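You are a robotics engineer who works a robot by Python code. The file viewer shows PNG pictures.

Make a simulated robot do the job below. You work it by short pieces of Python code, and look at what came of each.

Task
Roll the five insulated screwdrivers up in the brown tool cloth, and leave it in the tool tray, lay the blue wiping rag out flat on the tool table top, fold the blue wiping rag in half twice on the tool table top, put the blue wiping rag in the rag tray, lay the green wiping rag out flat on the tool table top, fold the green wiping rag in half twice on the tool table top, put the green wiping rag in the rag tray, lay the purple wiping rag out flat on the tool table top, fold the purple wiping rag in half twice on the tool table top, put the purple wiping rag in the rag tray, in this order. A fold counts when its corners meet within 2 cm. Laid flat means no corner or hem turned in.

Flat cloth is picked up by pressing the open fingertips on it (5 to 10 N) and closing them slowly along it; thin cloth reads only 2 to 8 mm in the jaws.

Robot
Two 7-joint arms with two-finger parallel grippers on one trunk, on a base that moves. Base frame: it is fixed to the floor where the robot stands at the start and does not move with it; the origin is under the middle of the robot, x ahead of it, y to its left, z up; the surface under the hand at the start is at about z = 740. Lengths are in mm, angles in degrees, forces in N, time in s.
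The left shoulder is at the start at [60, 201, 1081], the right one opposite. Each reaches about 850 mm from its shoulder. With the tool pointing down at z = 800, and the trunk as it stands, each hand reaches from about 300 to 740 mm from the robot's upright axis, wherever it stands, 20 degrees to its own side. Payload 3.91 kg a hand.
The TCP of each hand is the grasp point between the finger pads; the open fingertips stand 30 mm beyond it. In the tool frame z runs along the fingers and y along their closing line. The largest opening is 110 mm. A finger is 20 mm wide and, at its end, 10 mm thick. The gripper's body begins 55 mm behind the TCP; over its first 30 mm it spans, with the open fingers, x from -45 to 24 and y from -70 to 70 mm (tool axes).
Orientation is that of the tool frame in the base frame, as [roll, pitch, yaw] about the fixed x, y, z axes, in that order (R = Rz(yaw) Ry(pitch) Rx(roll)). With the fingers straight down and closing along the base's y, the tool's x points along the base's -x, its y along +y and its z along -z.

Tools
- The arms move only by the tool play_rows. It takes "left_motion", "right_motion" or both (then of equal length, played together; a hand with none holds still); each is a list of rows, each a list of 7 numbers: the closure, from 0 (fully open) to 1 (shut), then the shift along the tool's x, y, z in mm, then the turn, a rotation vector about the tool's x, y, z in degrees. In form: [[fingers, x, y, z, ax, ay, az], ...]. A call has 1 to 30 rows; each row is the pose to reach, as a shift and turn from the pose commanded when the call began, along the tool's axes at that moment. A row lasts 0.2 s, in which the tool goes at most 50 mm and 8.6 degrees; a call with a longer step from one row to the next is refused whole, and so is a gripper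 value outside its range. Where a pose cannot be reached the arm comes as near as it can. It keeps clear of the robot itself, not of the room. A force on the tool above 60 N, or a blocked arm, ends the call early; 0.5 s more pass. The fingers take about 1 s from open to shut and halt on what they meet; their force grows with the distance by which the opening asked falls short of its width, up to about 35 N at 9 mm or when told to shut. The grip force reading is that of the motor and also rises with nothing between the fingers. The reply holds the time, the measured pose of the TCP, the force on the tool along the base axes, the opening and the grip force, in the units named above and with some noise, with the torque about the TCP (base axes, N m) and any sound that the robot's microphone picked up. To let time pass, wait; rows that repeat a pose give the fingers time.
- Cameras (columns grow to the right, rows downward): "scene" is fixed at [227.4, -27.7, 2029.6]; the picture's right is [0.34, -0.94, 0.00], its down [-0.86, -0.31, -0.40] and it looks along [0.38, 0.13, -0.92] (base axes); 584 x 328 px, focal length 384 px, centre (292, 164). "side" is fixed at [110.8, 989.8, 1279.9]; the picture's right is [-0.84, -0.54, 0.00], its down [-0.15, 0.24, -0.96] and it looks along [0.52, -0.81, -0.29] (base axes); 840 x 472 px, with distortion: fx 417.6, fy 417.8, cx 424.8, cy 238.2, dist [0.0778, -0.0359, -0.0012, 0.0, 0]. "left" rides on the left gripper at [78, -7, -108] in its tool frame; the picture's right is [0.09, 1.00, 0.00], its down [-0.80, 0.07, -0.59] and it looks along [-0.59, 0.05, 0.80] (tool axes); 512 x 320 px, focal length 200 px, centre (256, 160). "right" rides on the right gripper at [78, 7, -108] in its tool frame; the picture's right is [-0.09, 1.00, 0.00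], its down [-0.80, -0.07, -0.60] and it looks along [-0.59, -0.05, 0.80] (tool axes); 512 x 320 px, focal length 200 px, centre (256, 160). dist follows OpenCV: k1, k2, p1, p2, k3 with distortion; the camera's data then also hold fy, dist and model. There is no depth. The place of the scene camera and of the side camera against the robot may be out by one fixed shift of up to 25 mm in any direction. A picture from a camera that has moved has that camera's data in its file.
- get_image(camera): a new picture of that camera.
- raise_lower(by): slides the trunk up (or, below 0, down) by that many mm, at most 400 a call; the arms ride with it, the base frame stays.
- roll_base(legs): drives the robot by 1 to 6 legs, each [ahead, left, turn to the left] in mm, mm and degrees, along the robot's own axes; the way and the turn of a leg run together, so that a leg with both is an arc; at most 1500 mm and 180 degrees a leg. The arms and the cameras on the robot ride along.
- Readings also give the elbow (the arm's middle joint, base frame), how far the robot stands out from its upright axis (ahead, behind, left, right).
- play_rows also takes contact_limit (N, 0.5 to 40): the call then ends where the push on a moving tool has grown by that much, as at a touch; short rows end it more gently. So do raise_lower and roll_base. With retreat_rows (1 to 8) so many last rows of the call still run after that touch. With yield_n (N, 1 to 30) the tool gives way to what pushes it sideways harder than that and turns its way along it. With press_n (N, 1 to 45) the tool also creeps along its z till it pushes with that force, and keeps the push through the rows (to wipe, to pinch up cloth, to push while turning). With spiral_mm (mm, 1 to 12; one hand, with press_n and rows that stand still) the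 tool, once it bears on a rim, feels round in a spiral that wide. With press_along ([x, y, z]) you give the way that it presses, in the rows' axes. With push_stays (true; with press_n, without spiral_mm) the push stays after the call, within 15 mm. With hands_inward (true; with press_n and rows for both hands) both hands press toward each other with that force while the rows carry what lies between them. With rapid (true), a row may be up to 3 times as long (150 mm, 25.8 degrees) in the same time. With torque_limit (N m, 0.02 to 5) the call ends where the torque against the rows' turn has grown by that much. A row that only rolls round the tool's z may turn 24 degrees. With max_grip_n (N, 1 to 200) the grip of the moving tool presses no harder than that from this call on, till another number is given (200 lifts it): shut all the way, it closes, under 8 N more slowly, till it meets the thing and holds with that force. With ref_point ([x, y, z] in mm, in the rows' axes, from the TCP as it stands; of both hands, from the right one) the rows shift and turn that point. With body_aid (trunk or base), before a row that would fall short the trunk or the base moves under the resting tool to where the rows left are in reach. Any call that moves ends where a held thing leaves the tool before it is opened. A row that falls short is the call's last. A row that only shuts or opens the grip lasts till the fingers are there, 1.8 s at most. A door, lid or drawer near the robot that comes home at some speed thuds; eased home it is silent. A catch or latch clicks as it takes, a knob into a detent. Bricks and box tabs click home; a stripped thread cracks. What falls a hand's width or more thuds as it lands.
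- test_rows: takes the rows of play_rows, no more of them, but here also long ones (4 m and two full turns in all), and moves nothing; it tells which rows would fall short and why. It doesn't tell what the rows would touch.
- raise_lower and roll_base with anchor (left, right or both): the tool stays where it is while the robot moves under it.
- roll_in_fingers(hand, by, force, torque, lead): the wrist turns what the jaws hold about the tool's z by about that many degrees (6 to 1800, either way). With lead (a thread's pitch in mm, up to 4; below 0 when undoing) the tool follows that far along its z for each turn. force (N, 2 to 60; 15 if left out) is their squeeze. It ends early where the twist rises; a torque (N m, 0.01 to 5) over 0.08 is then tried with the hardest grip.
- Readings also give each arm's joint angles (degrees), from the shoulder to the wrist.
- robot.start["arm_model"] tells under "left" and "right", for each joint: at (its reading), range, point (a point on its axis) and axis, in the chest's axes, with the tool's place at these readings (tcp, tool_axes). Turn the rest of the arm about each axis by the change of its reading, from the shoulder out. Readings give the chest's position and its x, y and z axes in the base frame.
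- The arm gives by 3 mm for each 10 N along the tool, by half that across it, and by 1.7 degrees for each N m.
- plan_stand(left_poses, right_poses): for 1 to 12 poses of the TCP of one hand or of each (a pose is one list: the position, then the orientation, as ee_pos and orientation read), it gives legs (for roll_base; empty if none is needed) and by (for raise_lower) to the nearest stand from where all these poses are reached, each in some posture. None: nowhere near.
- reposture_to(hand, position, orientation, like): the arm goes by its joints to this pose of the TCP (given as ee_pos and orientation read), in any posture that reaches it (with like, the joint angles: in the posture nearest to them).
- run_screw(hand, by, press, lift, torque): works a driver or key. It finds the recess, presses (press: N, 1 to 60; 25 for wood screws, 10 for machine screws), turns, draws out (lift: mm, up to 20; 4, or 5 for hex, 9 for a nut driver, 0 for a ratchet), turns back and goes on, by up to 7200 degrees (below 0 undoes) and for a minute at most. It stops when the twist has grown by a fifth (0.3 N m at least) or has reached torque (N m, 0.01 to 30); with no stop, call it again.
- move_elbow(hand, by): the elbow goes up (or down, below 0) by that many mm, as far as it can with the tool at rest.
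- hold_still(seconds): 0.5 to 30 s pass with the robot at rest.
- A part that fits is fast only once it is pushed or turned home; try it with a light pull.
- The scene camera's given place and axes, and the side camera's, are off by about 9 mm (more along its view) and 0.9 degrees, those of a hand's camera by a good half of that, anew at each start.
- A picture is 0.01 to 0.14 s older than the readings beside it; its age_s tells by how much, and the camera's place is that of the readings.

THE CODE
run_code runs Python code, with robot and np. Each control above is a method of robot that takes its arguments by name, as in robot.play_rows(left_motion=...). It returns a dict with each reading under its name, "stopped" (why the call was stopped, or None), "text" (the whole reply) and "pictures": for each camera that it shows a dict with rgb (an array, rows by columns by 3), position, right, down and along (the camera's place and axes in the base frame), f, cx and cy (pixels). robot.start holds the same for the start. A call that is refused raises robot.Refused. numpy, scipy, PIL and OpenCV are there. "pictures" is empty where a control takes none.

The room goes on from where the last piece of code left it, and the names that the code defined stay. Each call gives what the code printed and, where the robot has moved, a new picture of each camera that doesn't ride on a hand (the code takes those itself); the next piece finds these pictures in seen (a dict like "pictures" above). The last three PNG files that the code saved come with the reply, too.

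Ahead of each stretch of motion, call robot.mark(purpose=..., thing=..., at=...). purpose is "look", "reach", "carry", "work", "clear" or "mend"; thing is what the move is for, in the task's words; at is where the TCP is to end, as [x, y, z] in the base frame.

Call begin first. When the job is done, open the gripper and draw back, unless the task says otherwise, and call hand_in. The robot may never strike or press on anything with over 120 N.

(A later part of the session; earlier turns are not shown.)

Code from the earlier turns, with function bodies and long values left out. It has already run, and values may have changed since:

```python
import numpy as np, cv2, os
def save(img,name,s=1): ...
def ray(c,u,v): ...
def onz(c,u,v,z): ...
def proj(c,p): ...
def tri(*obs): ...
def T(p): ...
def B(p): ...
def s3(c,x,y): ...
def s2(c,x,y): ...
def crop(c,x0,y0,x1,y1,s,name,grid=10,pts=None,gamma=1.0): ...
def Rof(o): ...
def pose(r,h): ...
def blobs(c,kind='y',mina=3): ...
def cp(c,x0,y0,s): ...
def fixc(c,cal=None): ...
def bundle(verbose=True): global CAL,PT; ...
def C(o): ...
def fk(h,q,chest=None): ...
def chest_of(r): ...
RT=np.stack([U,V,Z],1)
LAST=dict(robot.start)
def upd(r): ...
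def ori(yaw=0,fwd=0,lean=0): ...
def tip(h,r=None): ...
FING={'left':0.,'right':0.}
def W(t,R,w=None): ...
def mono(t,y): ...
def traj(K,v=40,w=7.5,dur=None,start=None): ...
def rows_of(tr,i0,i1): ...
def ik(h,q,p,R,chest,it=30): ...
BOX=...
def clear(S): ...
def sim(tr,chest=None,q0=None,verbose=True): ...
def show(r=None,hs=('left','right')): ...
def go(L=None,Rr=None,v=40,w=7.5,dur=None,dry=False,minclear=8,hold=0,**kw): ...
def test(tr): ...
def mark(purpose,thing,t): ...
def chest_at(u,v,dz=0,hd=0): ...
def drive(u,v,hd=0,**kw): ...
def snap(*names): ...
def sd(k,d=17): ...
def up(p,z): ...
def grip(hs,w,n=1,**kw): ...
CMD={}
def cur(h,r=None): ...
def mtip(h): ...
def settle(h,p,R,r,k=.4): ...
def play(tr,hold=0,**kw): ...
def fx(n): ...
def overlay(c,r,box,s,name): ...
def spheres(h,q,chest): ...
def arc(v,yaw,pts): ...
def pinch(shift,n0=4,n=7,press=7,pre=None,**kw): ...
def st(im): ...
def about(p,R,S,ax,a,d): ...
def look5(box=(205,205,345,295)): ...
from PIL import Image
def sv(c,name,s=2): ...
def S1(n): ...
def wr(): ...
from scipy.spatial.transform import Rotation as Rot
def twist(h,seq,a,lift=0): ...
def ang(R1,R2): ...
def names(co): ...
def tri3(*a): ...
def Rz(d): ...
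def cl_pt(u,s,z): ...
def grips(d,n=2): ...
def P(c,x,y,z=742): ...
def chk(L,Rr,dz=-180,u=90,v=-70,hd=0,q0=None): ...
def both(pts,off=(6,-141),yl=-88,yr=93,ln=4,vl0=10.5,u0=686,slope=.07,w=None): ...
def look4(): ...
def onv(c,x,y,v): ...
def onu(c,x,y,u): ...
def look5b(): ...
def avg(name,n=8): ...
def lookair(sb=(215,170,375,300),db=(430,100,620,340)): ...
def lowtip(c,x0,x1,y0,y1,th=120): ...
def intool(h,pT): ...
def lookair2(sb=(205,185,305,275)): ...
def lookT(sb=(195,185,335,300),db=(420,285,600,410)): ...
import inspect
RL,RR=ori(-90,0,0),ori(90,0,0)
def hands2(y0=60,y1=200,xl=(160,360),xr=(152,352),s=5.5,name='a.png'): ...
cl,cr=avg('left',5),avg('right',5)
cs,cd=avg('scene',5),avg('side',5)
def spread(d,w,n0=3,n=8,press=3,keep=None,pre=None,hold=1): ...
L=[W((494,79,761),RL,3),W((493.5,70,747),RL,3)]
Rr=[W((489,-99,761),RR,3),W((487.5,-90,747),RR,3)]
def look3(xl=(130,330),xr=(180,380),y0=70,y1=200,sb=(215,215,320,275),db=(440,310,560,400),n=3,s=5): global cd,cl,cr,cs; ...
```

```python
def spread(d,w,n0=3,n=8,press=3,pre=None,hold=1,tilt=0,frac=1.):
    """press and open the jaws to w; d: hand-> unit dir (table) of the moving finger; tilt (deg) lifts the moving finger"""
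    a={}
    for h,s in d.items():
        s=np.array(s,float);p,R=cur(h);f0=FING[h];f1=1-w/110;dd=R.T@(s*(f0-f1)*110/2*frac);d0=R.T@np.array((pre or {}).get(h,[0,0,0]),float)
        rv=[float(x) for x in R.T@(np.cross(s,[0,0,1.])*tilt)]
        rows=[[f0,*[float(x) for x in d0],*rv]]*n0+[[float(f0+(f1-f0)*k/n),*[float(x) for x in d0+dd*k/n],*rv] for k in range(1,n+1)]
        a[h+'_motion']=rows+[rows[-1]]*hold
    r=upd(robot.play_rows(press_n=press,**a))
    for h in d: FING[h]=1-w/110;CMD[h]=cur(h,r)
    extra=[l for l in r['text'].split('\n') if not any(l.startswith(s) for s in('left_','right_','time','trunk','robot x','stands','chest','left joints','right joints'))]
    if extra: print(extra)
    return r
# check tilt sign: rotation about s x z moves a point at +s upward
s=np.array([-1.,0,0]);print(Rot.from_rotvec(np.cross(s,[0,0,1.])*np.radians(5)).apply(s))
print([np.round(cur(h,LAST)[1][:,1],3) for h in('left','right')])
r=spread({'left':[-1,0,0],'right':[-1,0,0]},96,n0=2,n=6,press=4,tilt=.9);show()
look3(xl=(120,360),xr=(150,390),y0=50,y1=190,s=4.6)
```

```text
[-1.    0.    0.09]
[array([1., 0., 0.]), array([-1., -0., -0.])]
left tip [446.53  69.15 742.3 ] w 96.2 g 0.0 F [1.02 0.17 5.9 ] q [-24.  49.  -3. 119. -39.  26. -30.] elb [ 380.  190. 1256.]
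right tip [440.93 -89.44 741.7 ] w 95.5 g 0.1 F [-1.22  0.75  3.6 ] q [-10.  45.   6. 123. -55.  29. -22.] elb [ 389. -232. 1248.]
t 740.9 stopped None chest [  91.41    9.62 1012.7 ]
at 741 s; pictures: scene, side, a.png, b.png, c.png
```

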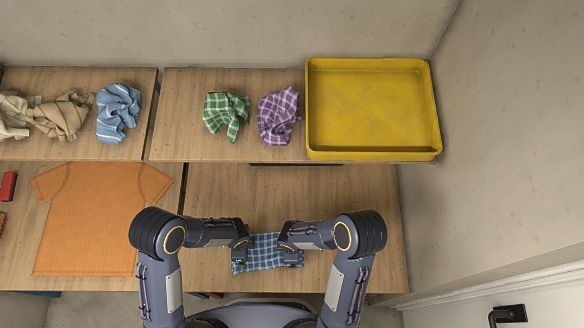

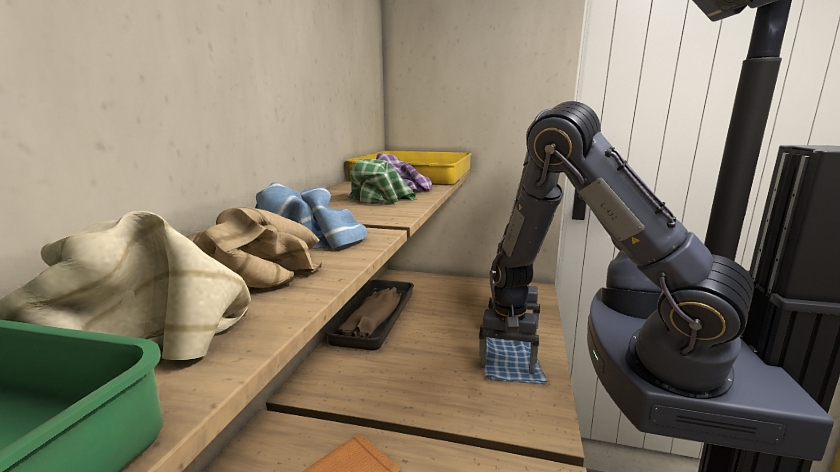

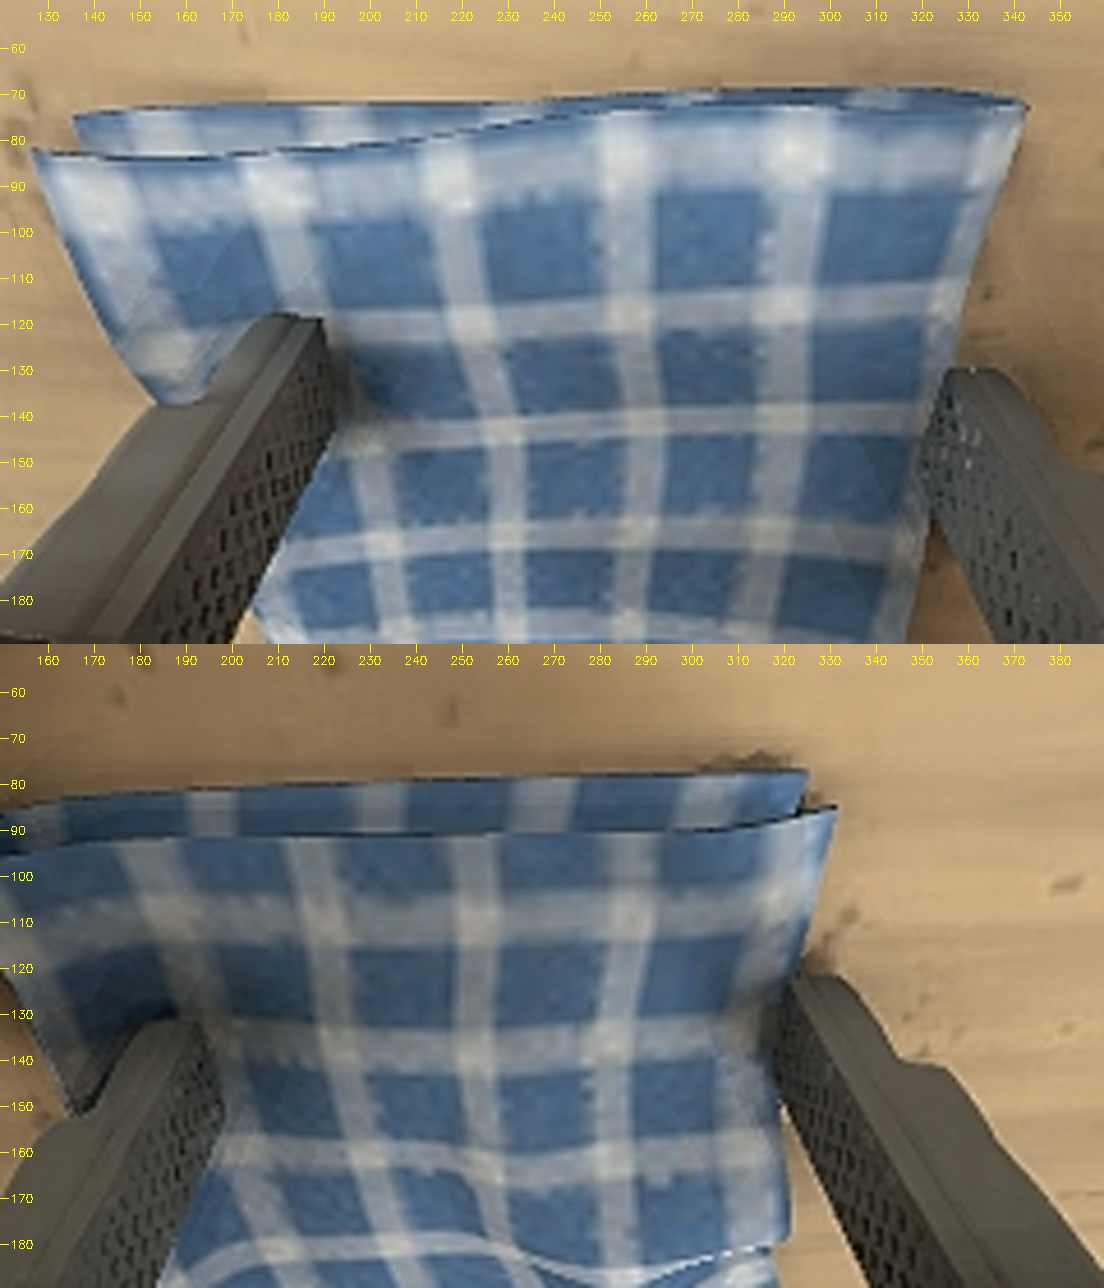

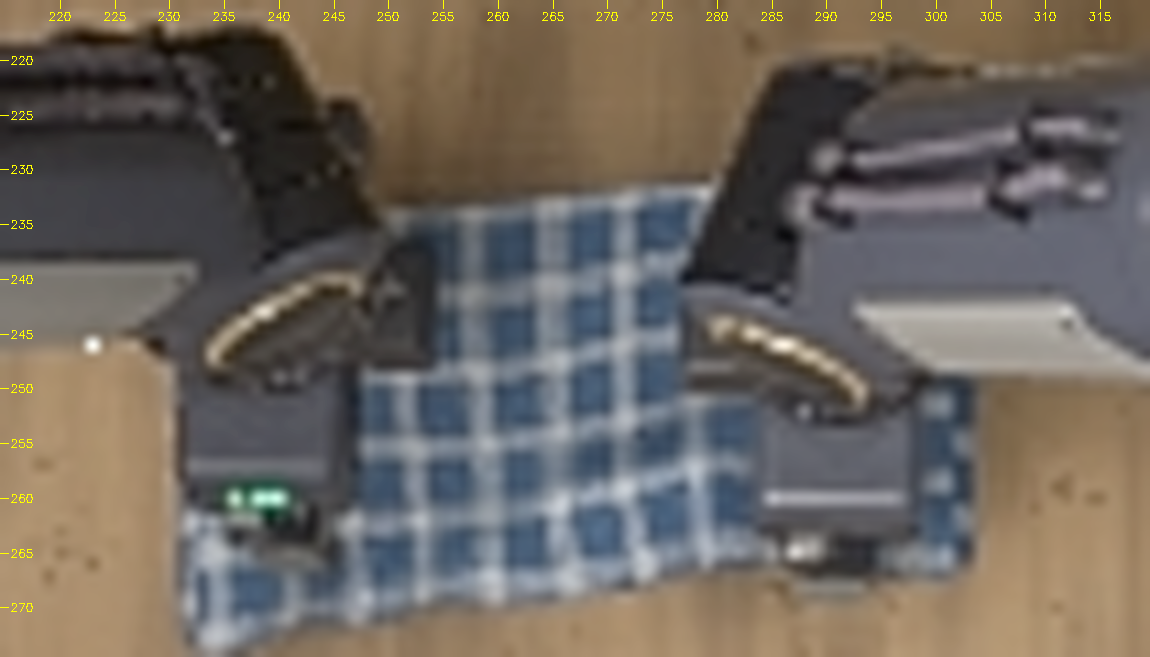

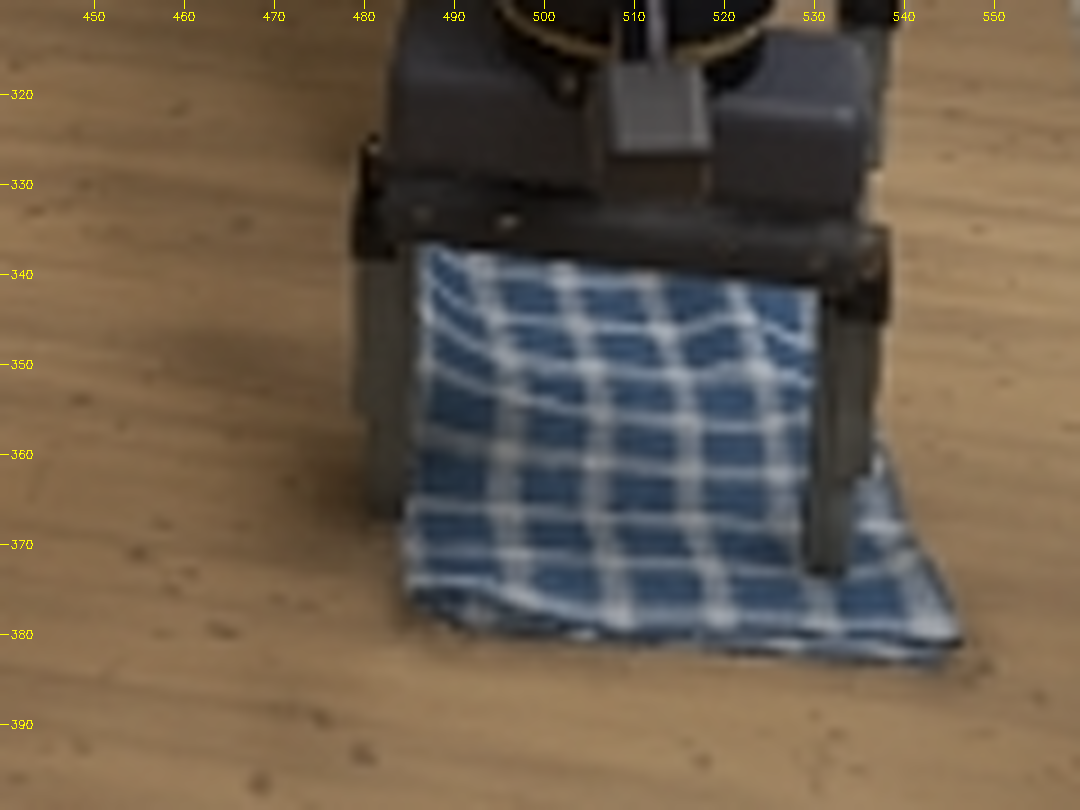

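```python
print('L up',P(cl,127,82,745),'lo',P(cl,136,75,741),'crease',P(cl,343,73,745))
print('R up',P(cr,331,85,745),'lo',P(cr,324,77,741))
crop(cr,100,50,360,200,4.4,'a.png');
print([ (j['range']) for j in robot.start['arm_model']['left']['joints']] if 'joints' in robot.start['arm_model']['left'] else robot.start['arm_model']['left'].keys())
```

```text
L up [363.5 101.2 745. ] lo [367.8 104.7 741. ] crease [493.1 118.2 745. ]
R up [ 389.3 -127.1  745. ] lo [ 393.1 -131.3  741. ]
dict_keys(['at', 'range', 'point', 'axis', 'slides', 'tcp', 'tool_axes'])
at 741 s; pictures: a.png
```

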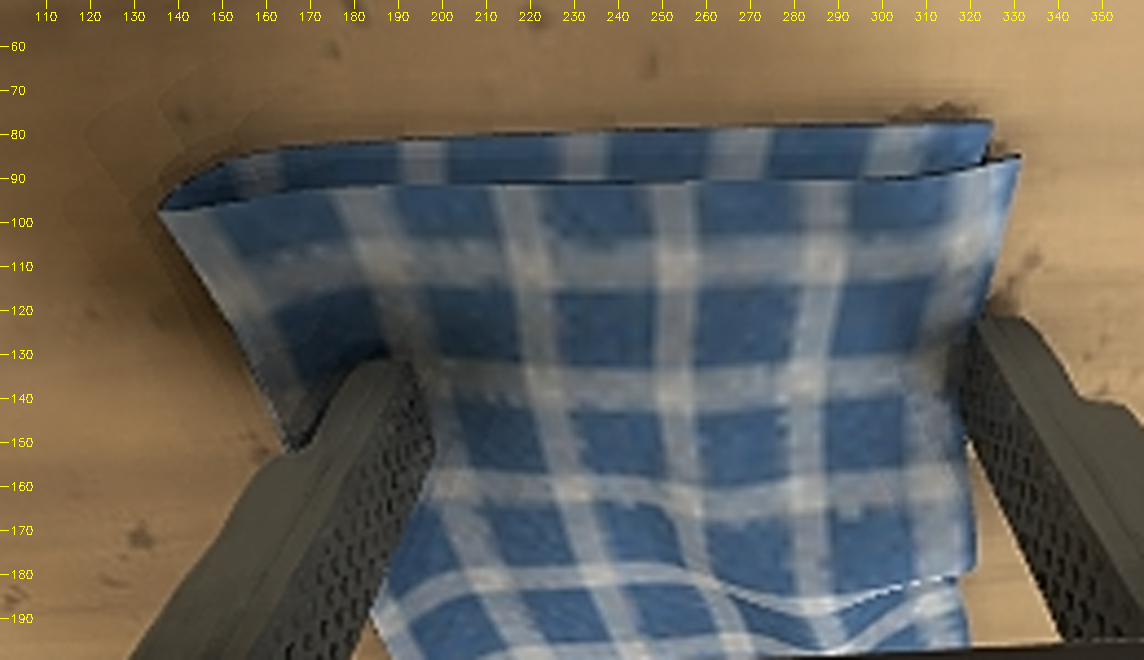

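```python
print(P(cr,136,97,746))
print(robot.start['arm_model']['left']['range']);print(robot.start['arm_model']['right']['range']);print(BOX)
def dry(L,Rr,v=40,w=7.5):
    go(L,Rr,v=v,w=w,dry=True)
# option: carry right end to the left; left hand far corner (yaw -180), right hand near corner (yaw 0)
for name,(yl,fl,yr,fr,ul,ur) in {'L far':(-178,-10,2,10,505,402),'R far':(-2,10,178,-10,402,505)}.items():
    print(name)
    L=[W((450,70,790),ori(-90,0,0),80),W((ul,20,810),ori((yl-90)/2,fl/2,0),52),W((ul,-100,745),ori(yl,fl,0),52),W((ul-10,-10,800),ori(yl,fl,0),52),W((ul-20,50,748),ori(yl,fl,0),52)]
    Rr=[W((445,-92,790),ori(90,0,0),80),W((ur,-160,810),ori((yr+90)/2,fr/2,0),52),W((ur,-100,745),ori(yr,fr,0),52),W((ur-10,-10,800),ori(yr,fr,0),52),W((ur-20,50,748),ori(yr,fr,0),52)]
    dry(L,Rr)
    chk(L,Rr,dz=-70,u=91,v=10)
```

```text
[ 516.4 -130.1  746. ]
[[-129.0, 129.0], [-84.0, 118.0], [-147.0, 147.0], [2.0, 152.0], [-164.0, 164.0], [-115.0, 115.0], [-172.0, 172.0]]
[[-129.0, 129.0], [-84.0, 118.0], [-147.0, 147.0], [2.0, 152.0], [-164.0, 164.0], [-115.0, 115.0], [-172.0, 172.0]]
{'shelf': ([609, -480, 1100], [910, 1200, 1116]), 'table': ([312, -470, 712], [910, 1200, 740]), 'wallR': ([305, -900, 0], [1000, -476, 2500]), 'wallB': ([905, -900, 0], [1200, 1500, 2500]), 'ytray': ([607, -467, 1116], [903, -123, 1173]), 'btray': ([745, -286, 740], [897, 66, 768]), 'door': ([-900, -900, 0], [305, -585, 2500])}
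L far
 sim left rows 22 clear (52, 'wrist-shelf', 10) ikerr 0.3 q [  -2.   57.   25.  102.  -47.   53. -119.] elbow [ 434.  264. 1187.]
 sim right rows 22 clear (81, 'body-table', 0) ikerr 0.3 q [-58.  55. -11. 123. -45.  16.  93.] elbow [ 297.  -38. 1275.]
 arms (58, 'body/body', 16)
 l [450.  70. 790.] e0 (128, 'wrist-shelf') [-23  41   1 119 -35  34 -34] r [445. -92. 790.] e0 (130, 'body-table') [ -8  37  13 123 -48  37 -29]
 l [505.  20. 810.] e0 (52, 'wrist-shelf') [-14  49  18  99 -37  54 -78] r [ 402. -160.  810.] e0 (137, 'upper-wallR') [-12  22  -2 138 -49  27   8]
 l [ 505. -100.  745.] e0 (67, 'fore-shelf') [ -18   73   28   78  -43   62 -113] r [ 402. -100.  745.] e0 (85, 'body-table') [-52  51 -35 138 -55  -5  78]
 l [495. -10. 800.] e0 (52, 'wrist-shelf') [  -9   57   30   94  -42   62 -116] r [392. -10. 800.] e0 (140, 'body-table') [-50  39  -9 131 -45  22  82]
 l [485.  50. 748.] e0 (78, 'fore-shelf') [  -2   57   25  102  -48   53 -118] r [382.  50. 748.] e0 (88, 'body-table') [-58  55 -11 123 -45  17  92]
R far
 sim left rows 22 clear (82, 'body-table', 0) ikerr 0.3 q [-61.  53. -27. 135. -12.   2.  51.] elbow [ 279.   60. 1285.]
 sim right rows 22 clear (52, 'wrist-shelf', 10) ikerr 0.3 q [  -7.   66.   32.   93.  -51.   59. -109.] elbow [ 459. -200. 1153.]
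 arms (58, 'body/body', 16)
 l [450.  70. 790.] e0 (128, 'wrist-shelf') [-23  41   1 119 -35  34 -34] r [445. -92. 790.] e0 (130, 'body-table') [ -8  37  13 123 -48  37 -29]
 l [402.  20. 810.] e0 (147, 'body-table') [-49  39 -11 125 -25  28  16] r [ 505. -160.  810.] e0 (53, 'wrist-shelf') [ 14  39  26 109 -45  54 -92]
 l [ 402. -100.  745.] e0 (85, 'body-table') [-69  63 -20 109  -4  21  59] r [ 505. -100.  745.] e0 (73, 'fore-shelf') [  12   56   31  102  -54   57 -124]
 l [392. -10. 800.] e0 (140, 'body-table') [-68  46 -25 125  -9  20  54] r [495. -10. 800.] e0 (52, 'wrist-shelf') [   0   56   36   98  -48   64 -116]
 l [382.  50. 748.] e0 (88, 'body-table') [-61  53 -27 135 -12   2  51] r [485.  50. 748.] e0 (74, 'fore-shelf') [  -7   67   33   93  -51   60 -109]
at 741 s; pictures: none, as the robot has not moved
```

```python
def pair(c,psi=90,sp=95,lean=8,fwd=0,w=None,dz=0):
    """two tips on a line through c; psi: direction from right to left hand (90: +v)"""
    Q=Rz(psi-90);c=np.array(c,float);d=Q@np.array([0,sp/2,0]);wl,wr=(w if hasattr(w,'__len__') else (w,w))
    f=Rot.from_euler('y',-fwd,degrees=True).as_matrix()
    return W(c+d+[0,0,dz/2],Q@f@ori(-90,0,-lean),wl),W(c-d-[0,0,dz/2],Q@f@ori(90,0,lean),wr)
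def LR(ps): return [p[0] for p in ps],[p[1] for p in ps]
ps=[(W((447,69,772),ori(-90,0,-1),92),W((441,-89,772),ori(90,0,1),92)),pair((443,-10,795),60,140,5,0,72),pair((443,-10,795),28,112,8,0,60),pair((443,-10,780),3,95,8,0,56)]
L,Rr=LR(ps);dry(L,Rr)
L2,R2=LR(ps+[pair((443,-10,746),3,95,8,0,56)]);dry(L2,R2)
def trows(L,Rr,**k):
    K={}
    if L: K['left']=L
    if Rr: K['right']=Rr
    tr=traj(K,**k);N=len(tr[list(tr)[0]][0])-1;st=int(np.ceil(N/30))
    a={}
    for h in tr:
        rows=rows_of(tr[h],0,N);a[h+'_motion']=rows[::-1][::st][::-1]
    print(robot.test_rows(**a)['text'])
trows(L2,R2)
```

```text
sim left rows 15 clear (65, 'wrist-shelf', 11) ikerr 0.2 q [  -9.   58.   28.   97.  -45.   57. -113.] elbow [ 433.  230. 1196.]
 sim right rows 15 clear (81, 'body-table', 0) ikerr 0.2 q [-53.  44. -17. 130. -33.  16.  68.] elbow [ 293. -100. 1305.]
 arms (42, 'body/body', 15)
 sim left rows 16 clear (65, 'wrist-shelf', 11) ikerr 0.3 q [  -9.   62.   25.   97.  -47.   53. -112.] elbow [ 444.  222. 1177.]
 sim right rows 16 clear (81, 'body-table', 0) ikerr 0.2 q [-54.  52. -20. 130. -34.   9.  71.] elbow [ 307.  -61. 1282.]
 arms (42, 'body/body', 15)
every row is in reach
at 741 s; pictures: scene, side
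```

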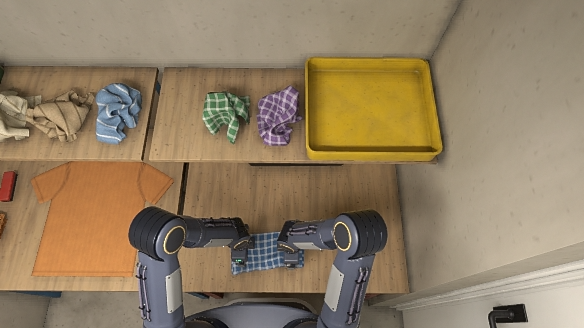

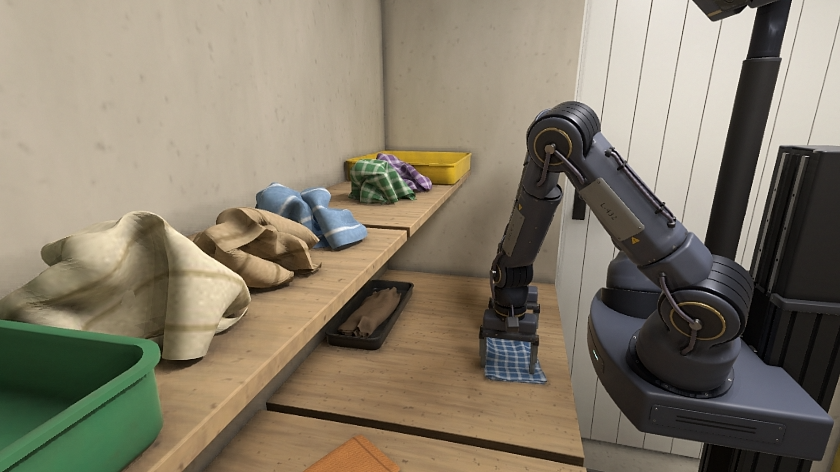

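```python
mark('reach','blue wiping rag',(443,-10,810))
go(L,Rr,v=30,hold=1);show()
look3(xl=(60,460),xr=(50,450),y0=20,y1=200,s=2.9,sb=(215,215,320,285),db=(450,300,570,400))
```

```text
left tip [490.8   -9.25 780.49] w 56.7 g 0.0 F [ 0.69  1.35 -0.1 ] q [ -10.   58.   27.   97.  -45.   57. -113.] elb [ 432.  228. 1193.]
right tip [395.61 -12.73 780.87] w 56.5 g 0.1 F [-0.32 -0.31  0.4 ] q [-53.  44. -17. 130. -30.  16.  65.] elb [ 291.  -99. 1306.]
t 745.0 stopped None chest [  91.57    9.78 1012.6 ]
at 745 s; pictures: scene, side, a.png, b.png, c.png
```

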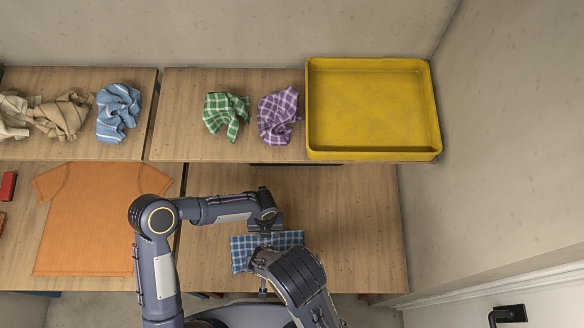

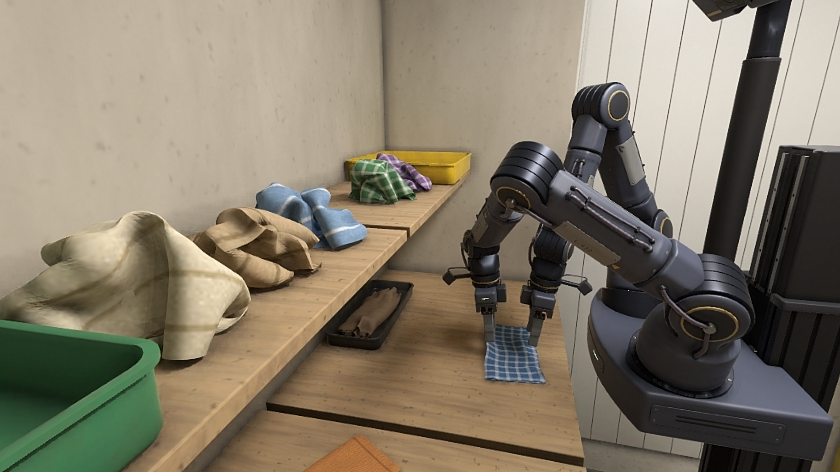

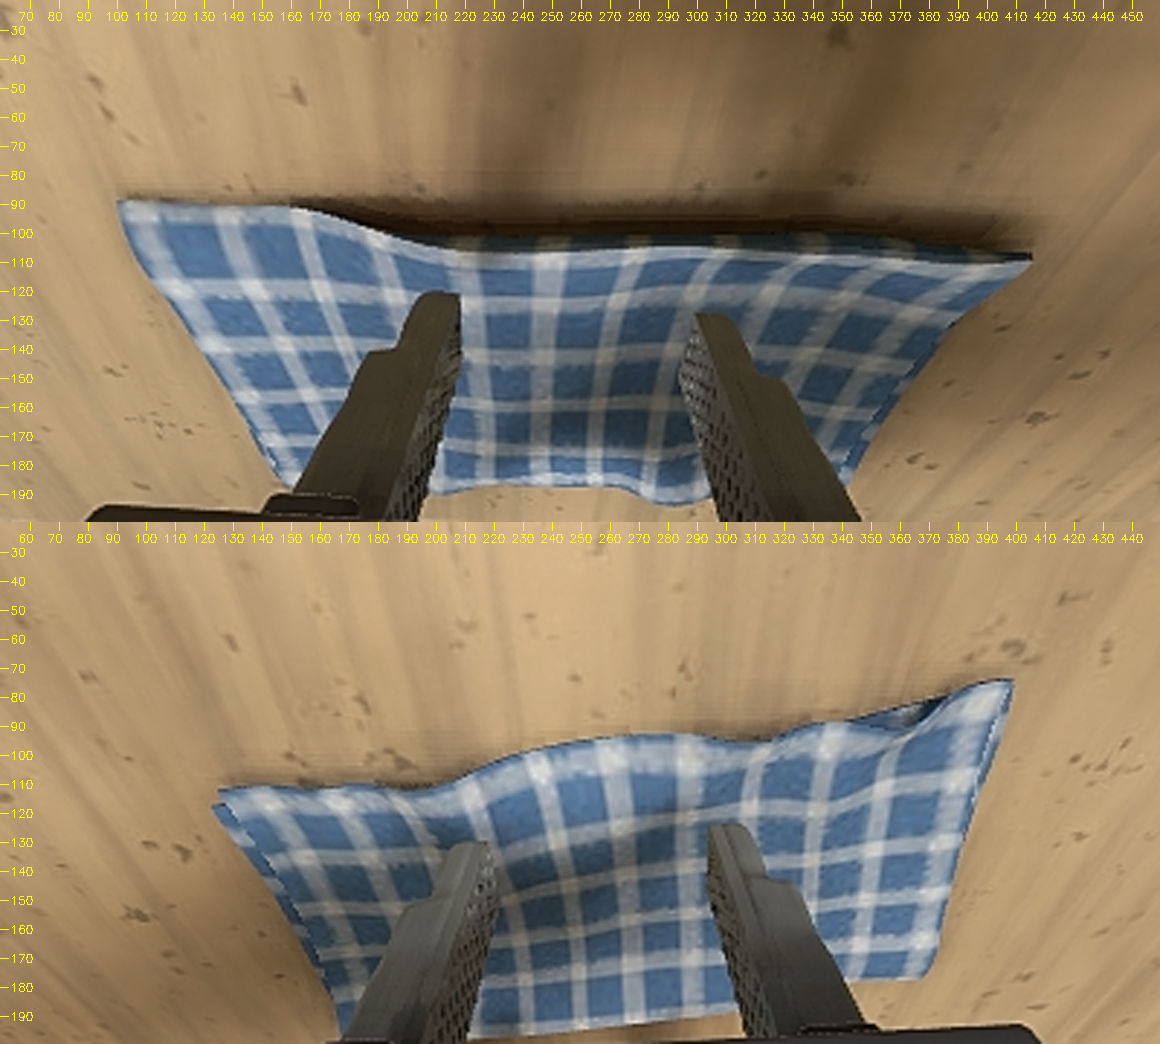

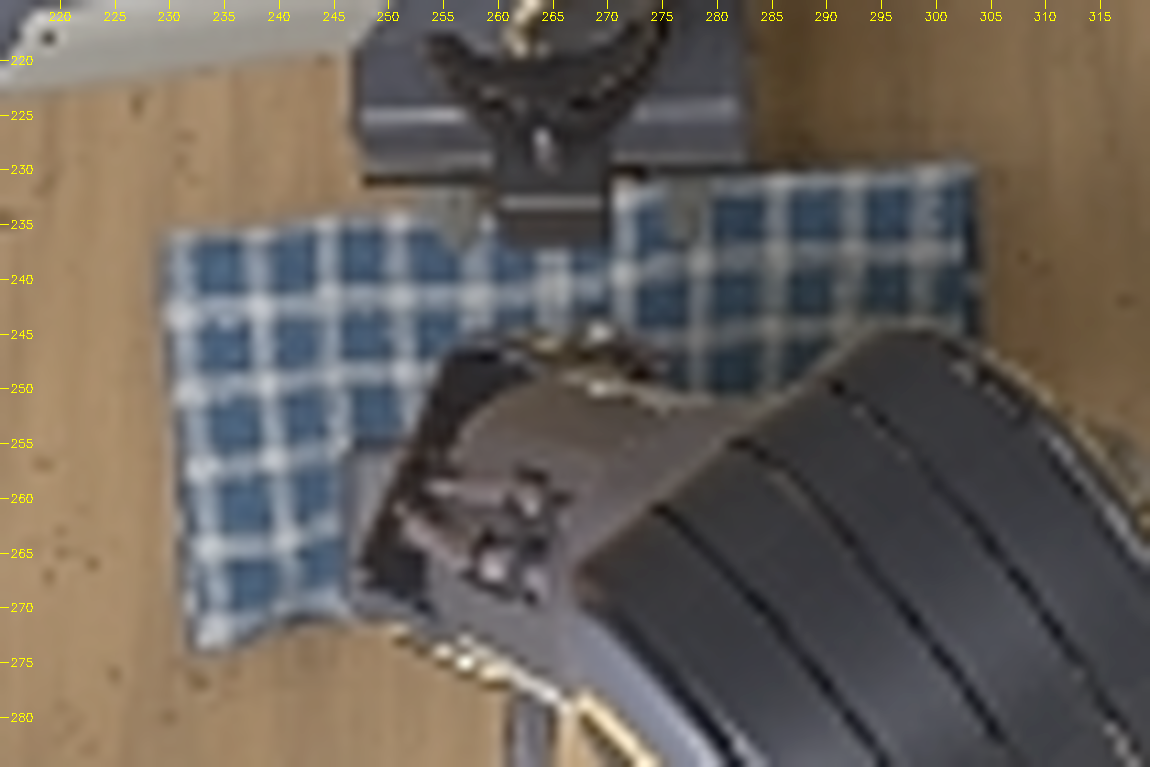

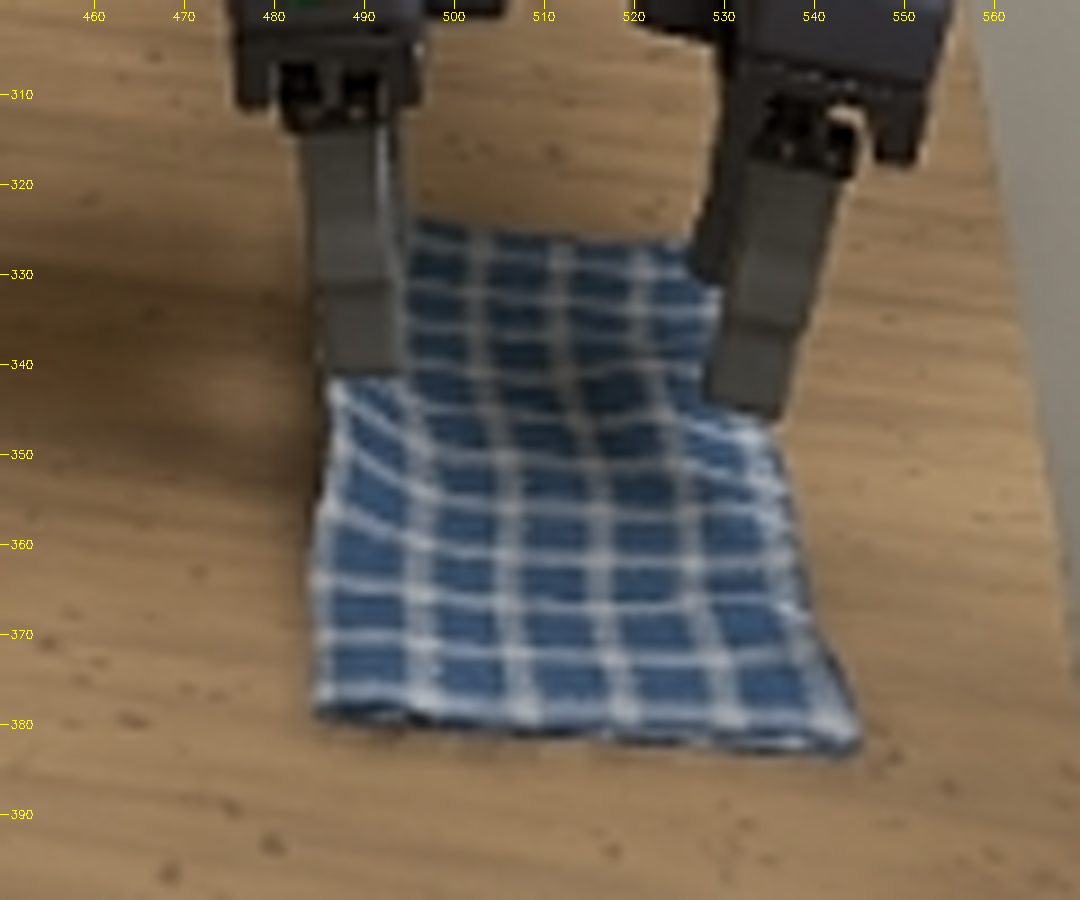

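```python
cl,cr=avg('left',8),avg('right',8)
def ortho(c,u0,u1,v0,v1,z=745,s=4,name=None,grid=20):
    us=np.arange(u1,u0,-1/s);vs=np.arange(v1,v0,-1/s);VV,UU=np.meshgrid(vs,us)
    Pt=np.stack([UU,VV,np.full_like(UU,z)],-1).reshape(-1,3)
    Pb=(RT@Pt.T).T+(B(np.zeros(3)))
    d=Pb-np.array(c['position']);x=d@np.array(c['right']);y=d@np.array(c['down']);zz=d@np.array(c['along'])
    mx=(c['cx']+c['f']*x/zz).reshape(UU.shape).astype(np.float32);my=(c['cy']+c['f']*y/zz).reshape(UU.shape).astype(np.float32)
    im=cv2.remap(c['rgb'],mx,my,cv2.INTER_CUBIC)
    for v in range(int(np.ceil(v0/grid))*grid,int(v1),grid):
        X=int((v1-v)*s);cv2.line(im,(X,0),(X,10),(255,255,0),1);cv2.putText(im,str(v),(X-14,22),0,.4,(255,255,0),1)
    for u in range(int(np.ceil(u0/grid))*grid,int(u1),grid):
        Y=int((u1-u)*s);cv2.line(im,(0,Y),(10,Y),(255,255,0),1);cv2.putText(im,str(u),(12,Y+4),0,.4,(255,255,0),1)
    if name: Image.fromarray(im).save(name)
    return im
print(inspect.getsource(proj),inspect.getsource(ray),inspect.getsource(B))
print(P(cl,249,115,748),proj(cl,B(P(cl,249,115,748))))
ortho(cl,350,540,-150,135,z=748,name='a.png');ortho(cr,350,540,-150,135,z=745,name='b.png');
```

```text
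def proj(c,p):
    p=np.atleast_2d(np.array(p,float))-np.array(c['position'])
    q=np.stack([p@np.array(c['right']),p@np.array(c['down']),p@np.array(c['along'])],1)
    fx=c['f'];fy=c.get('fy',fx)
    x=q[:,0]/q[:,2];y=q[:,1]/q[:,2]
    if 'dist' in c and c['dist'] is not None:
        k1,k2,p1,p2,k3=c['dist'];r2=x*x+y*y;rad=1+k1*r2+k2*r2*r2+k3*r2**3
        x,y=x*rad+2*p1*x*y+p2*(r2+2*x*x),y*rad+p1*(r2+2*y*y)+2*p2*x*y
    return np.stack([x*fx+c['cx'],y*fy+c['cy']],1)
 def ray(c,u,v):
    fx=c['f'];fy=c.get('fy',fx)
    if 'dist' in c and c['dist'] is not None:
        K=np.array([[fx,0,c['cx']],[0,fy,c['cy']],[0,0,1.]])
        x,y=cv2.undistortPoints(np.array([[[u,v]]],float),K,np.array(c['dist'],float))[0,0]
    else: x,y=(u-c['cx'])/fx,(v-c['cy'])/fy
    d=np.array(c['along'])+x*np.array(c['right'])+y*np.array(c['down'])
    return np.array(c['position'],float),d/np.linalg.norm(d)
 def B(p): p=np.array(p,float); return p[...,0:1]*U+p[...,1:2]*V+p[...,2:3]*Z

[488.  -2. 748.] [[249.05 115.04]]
at 745 s; pictures: a.png, b.png
```

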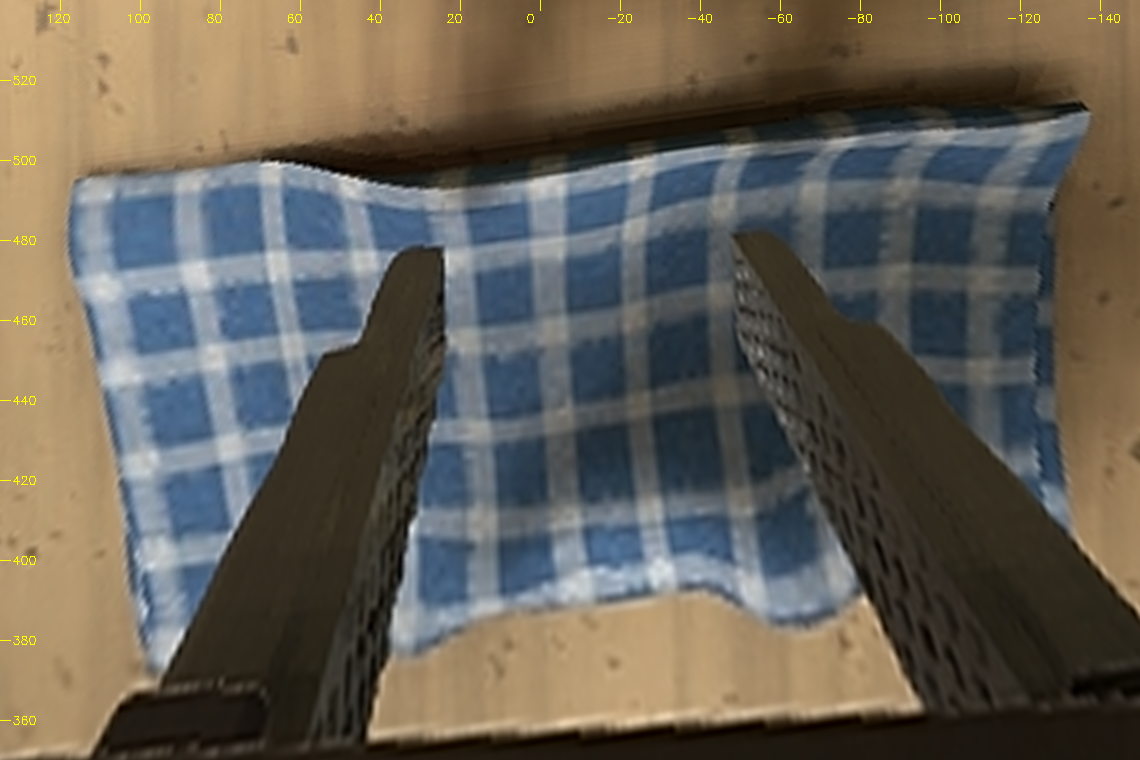

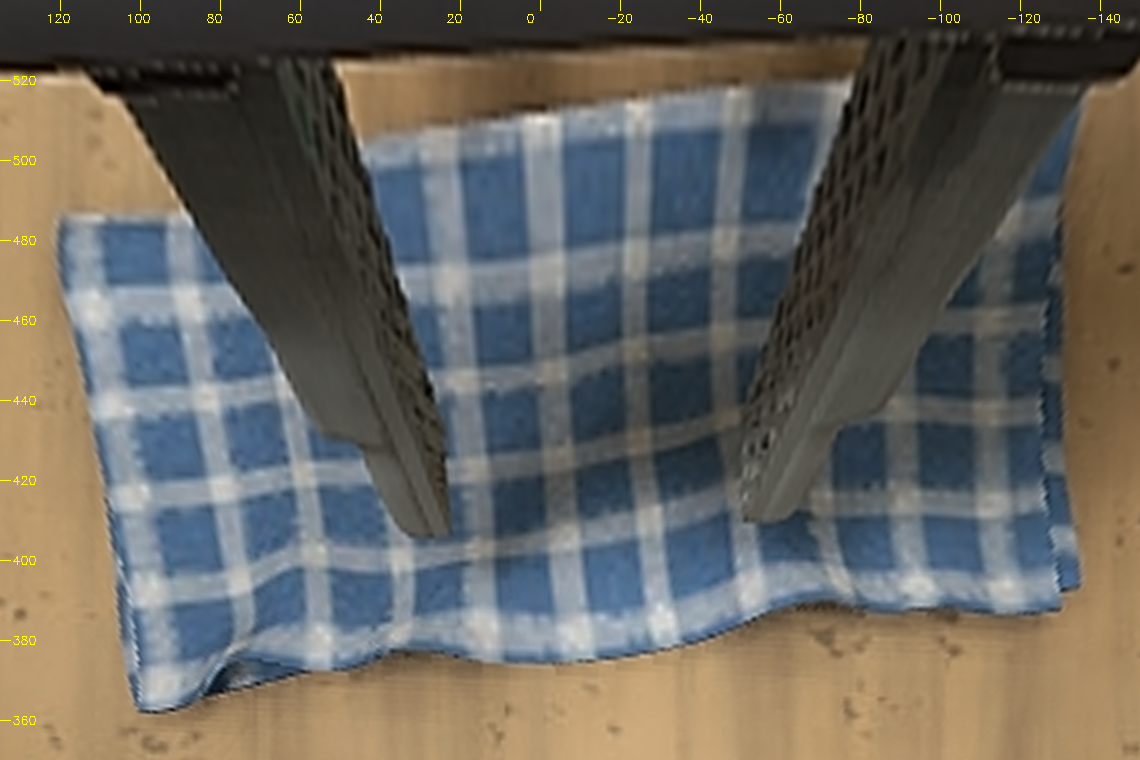

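```python
mark('reach','blue wiping rag',(441.5,-9.5,777))
L,Rr=LR([pair((441.5,-9.6,748),3.2,89,9,0,56)]);dry(L,Rr)
go(L,Rr,v=16);show()
mark('work','blue wiping rag',(441.5,-9.5,774))
r=pinch({'left':[0,0,0],'right':[0,0,0]},n0=5,n=12,press=8);show()
look3(xl=(110,410),xr=(100,400),y0=50,y1=200,s=3.8,sb=(215,215,320,285),db=(450,300,570,400))
```

```text
sim left rows 2 clear (70, 'fore-shelf', 0) ikerr 0.0 q [  -9.   62.   26.   97.  -47.   54. -112.] elbow [ 444.  224. 1177.]
 sim right rows 2 clear (88, 'body-table', 2) ikerr 0.0 q [-56.  52. -21. 130. -31.   7.  69.] elbow [ 300.  -55. 1283.]
 arms (40, 'body/body', 2)
left tip [485.51  -7.68 745.89] w 56.7 g 0.0 F [-0.77 -0.36 -0.6 ] q [  -9.   62.   26.   97.  -46.   54. -113.] elb [ 443.  224. 1175.]
right tip [396.71 -13.41 746.25] w 56.5 g 0.1 F [ 0.02 -0.54  0.1 ] q [-56.  52. -21. 130. -31.   8.  68.] elb [ 301.  -53. 1279.]
t 746.3 stopped None chest [  91.57    9.78 1012.6 ]
left tip [484.99  -8.83 743.66] w 8.0 g 12.0 F [-1.86 -1.04  6.1 ] q [  -9.   62.   25.   97.  -47.   53. -112.] elb [ 445.  224. 1174.]
right tip [398.82 -11.69 743.78] w 10.8 g 33.3 F [ 1.33 -1.64 11.  ] q [-56.  53. -22. 130. -30.   6.  68.] elb [ 299.  -48. 1278.]
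t 755.5 stopped None chest [  90.89   10.23 1013.6 ]
at 756 s; pictures: scene, side, a.png, b.png, c.png
```

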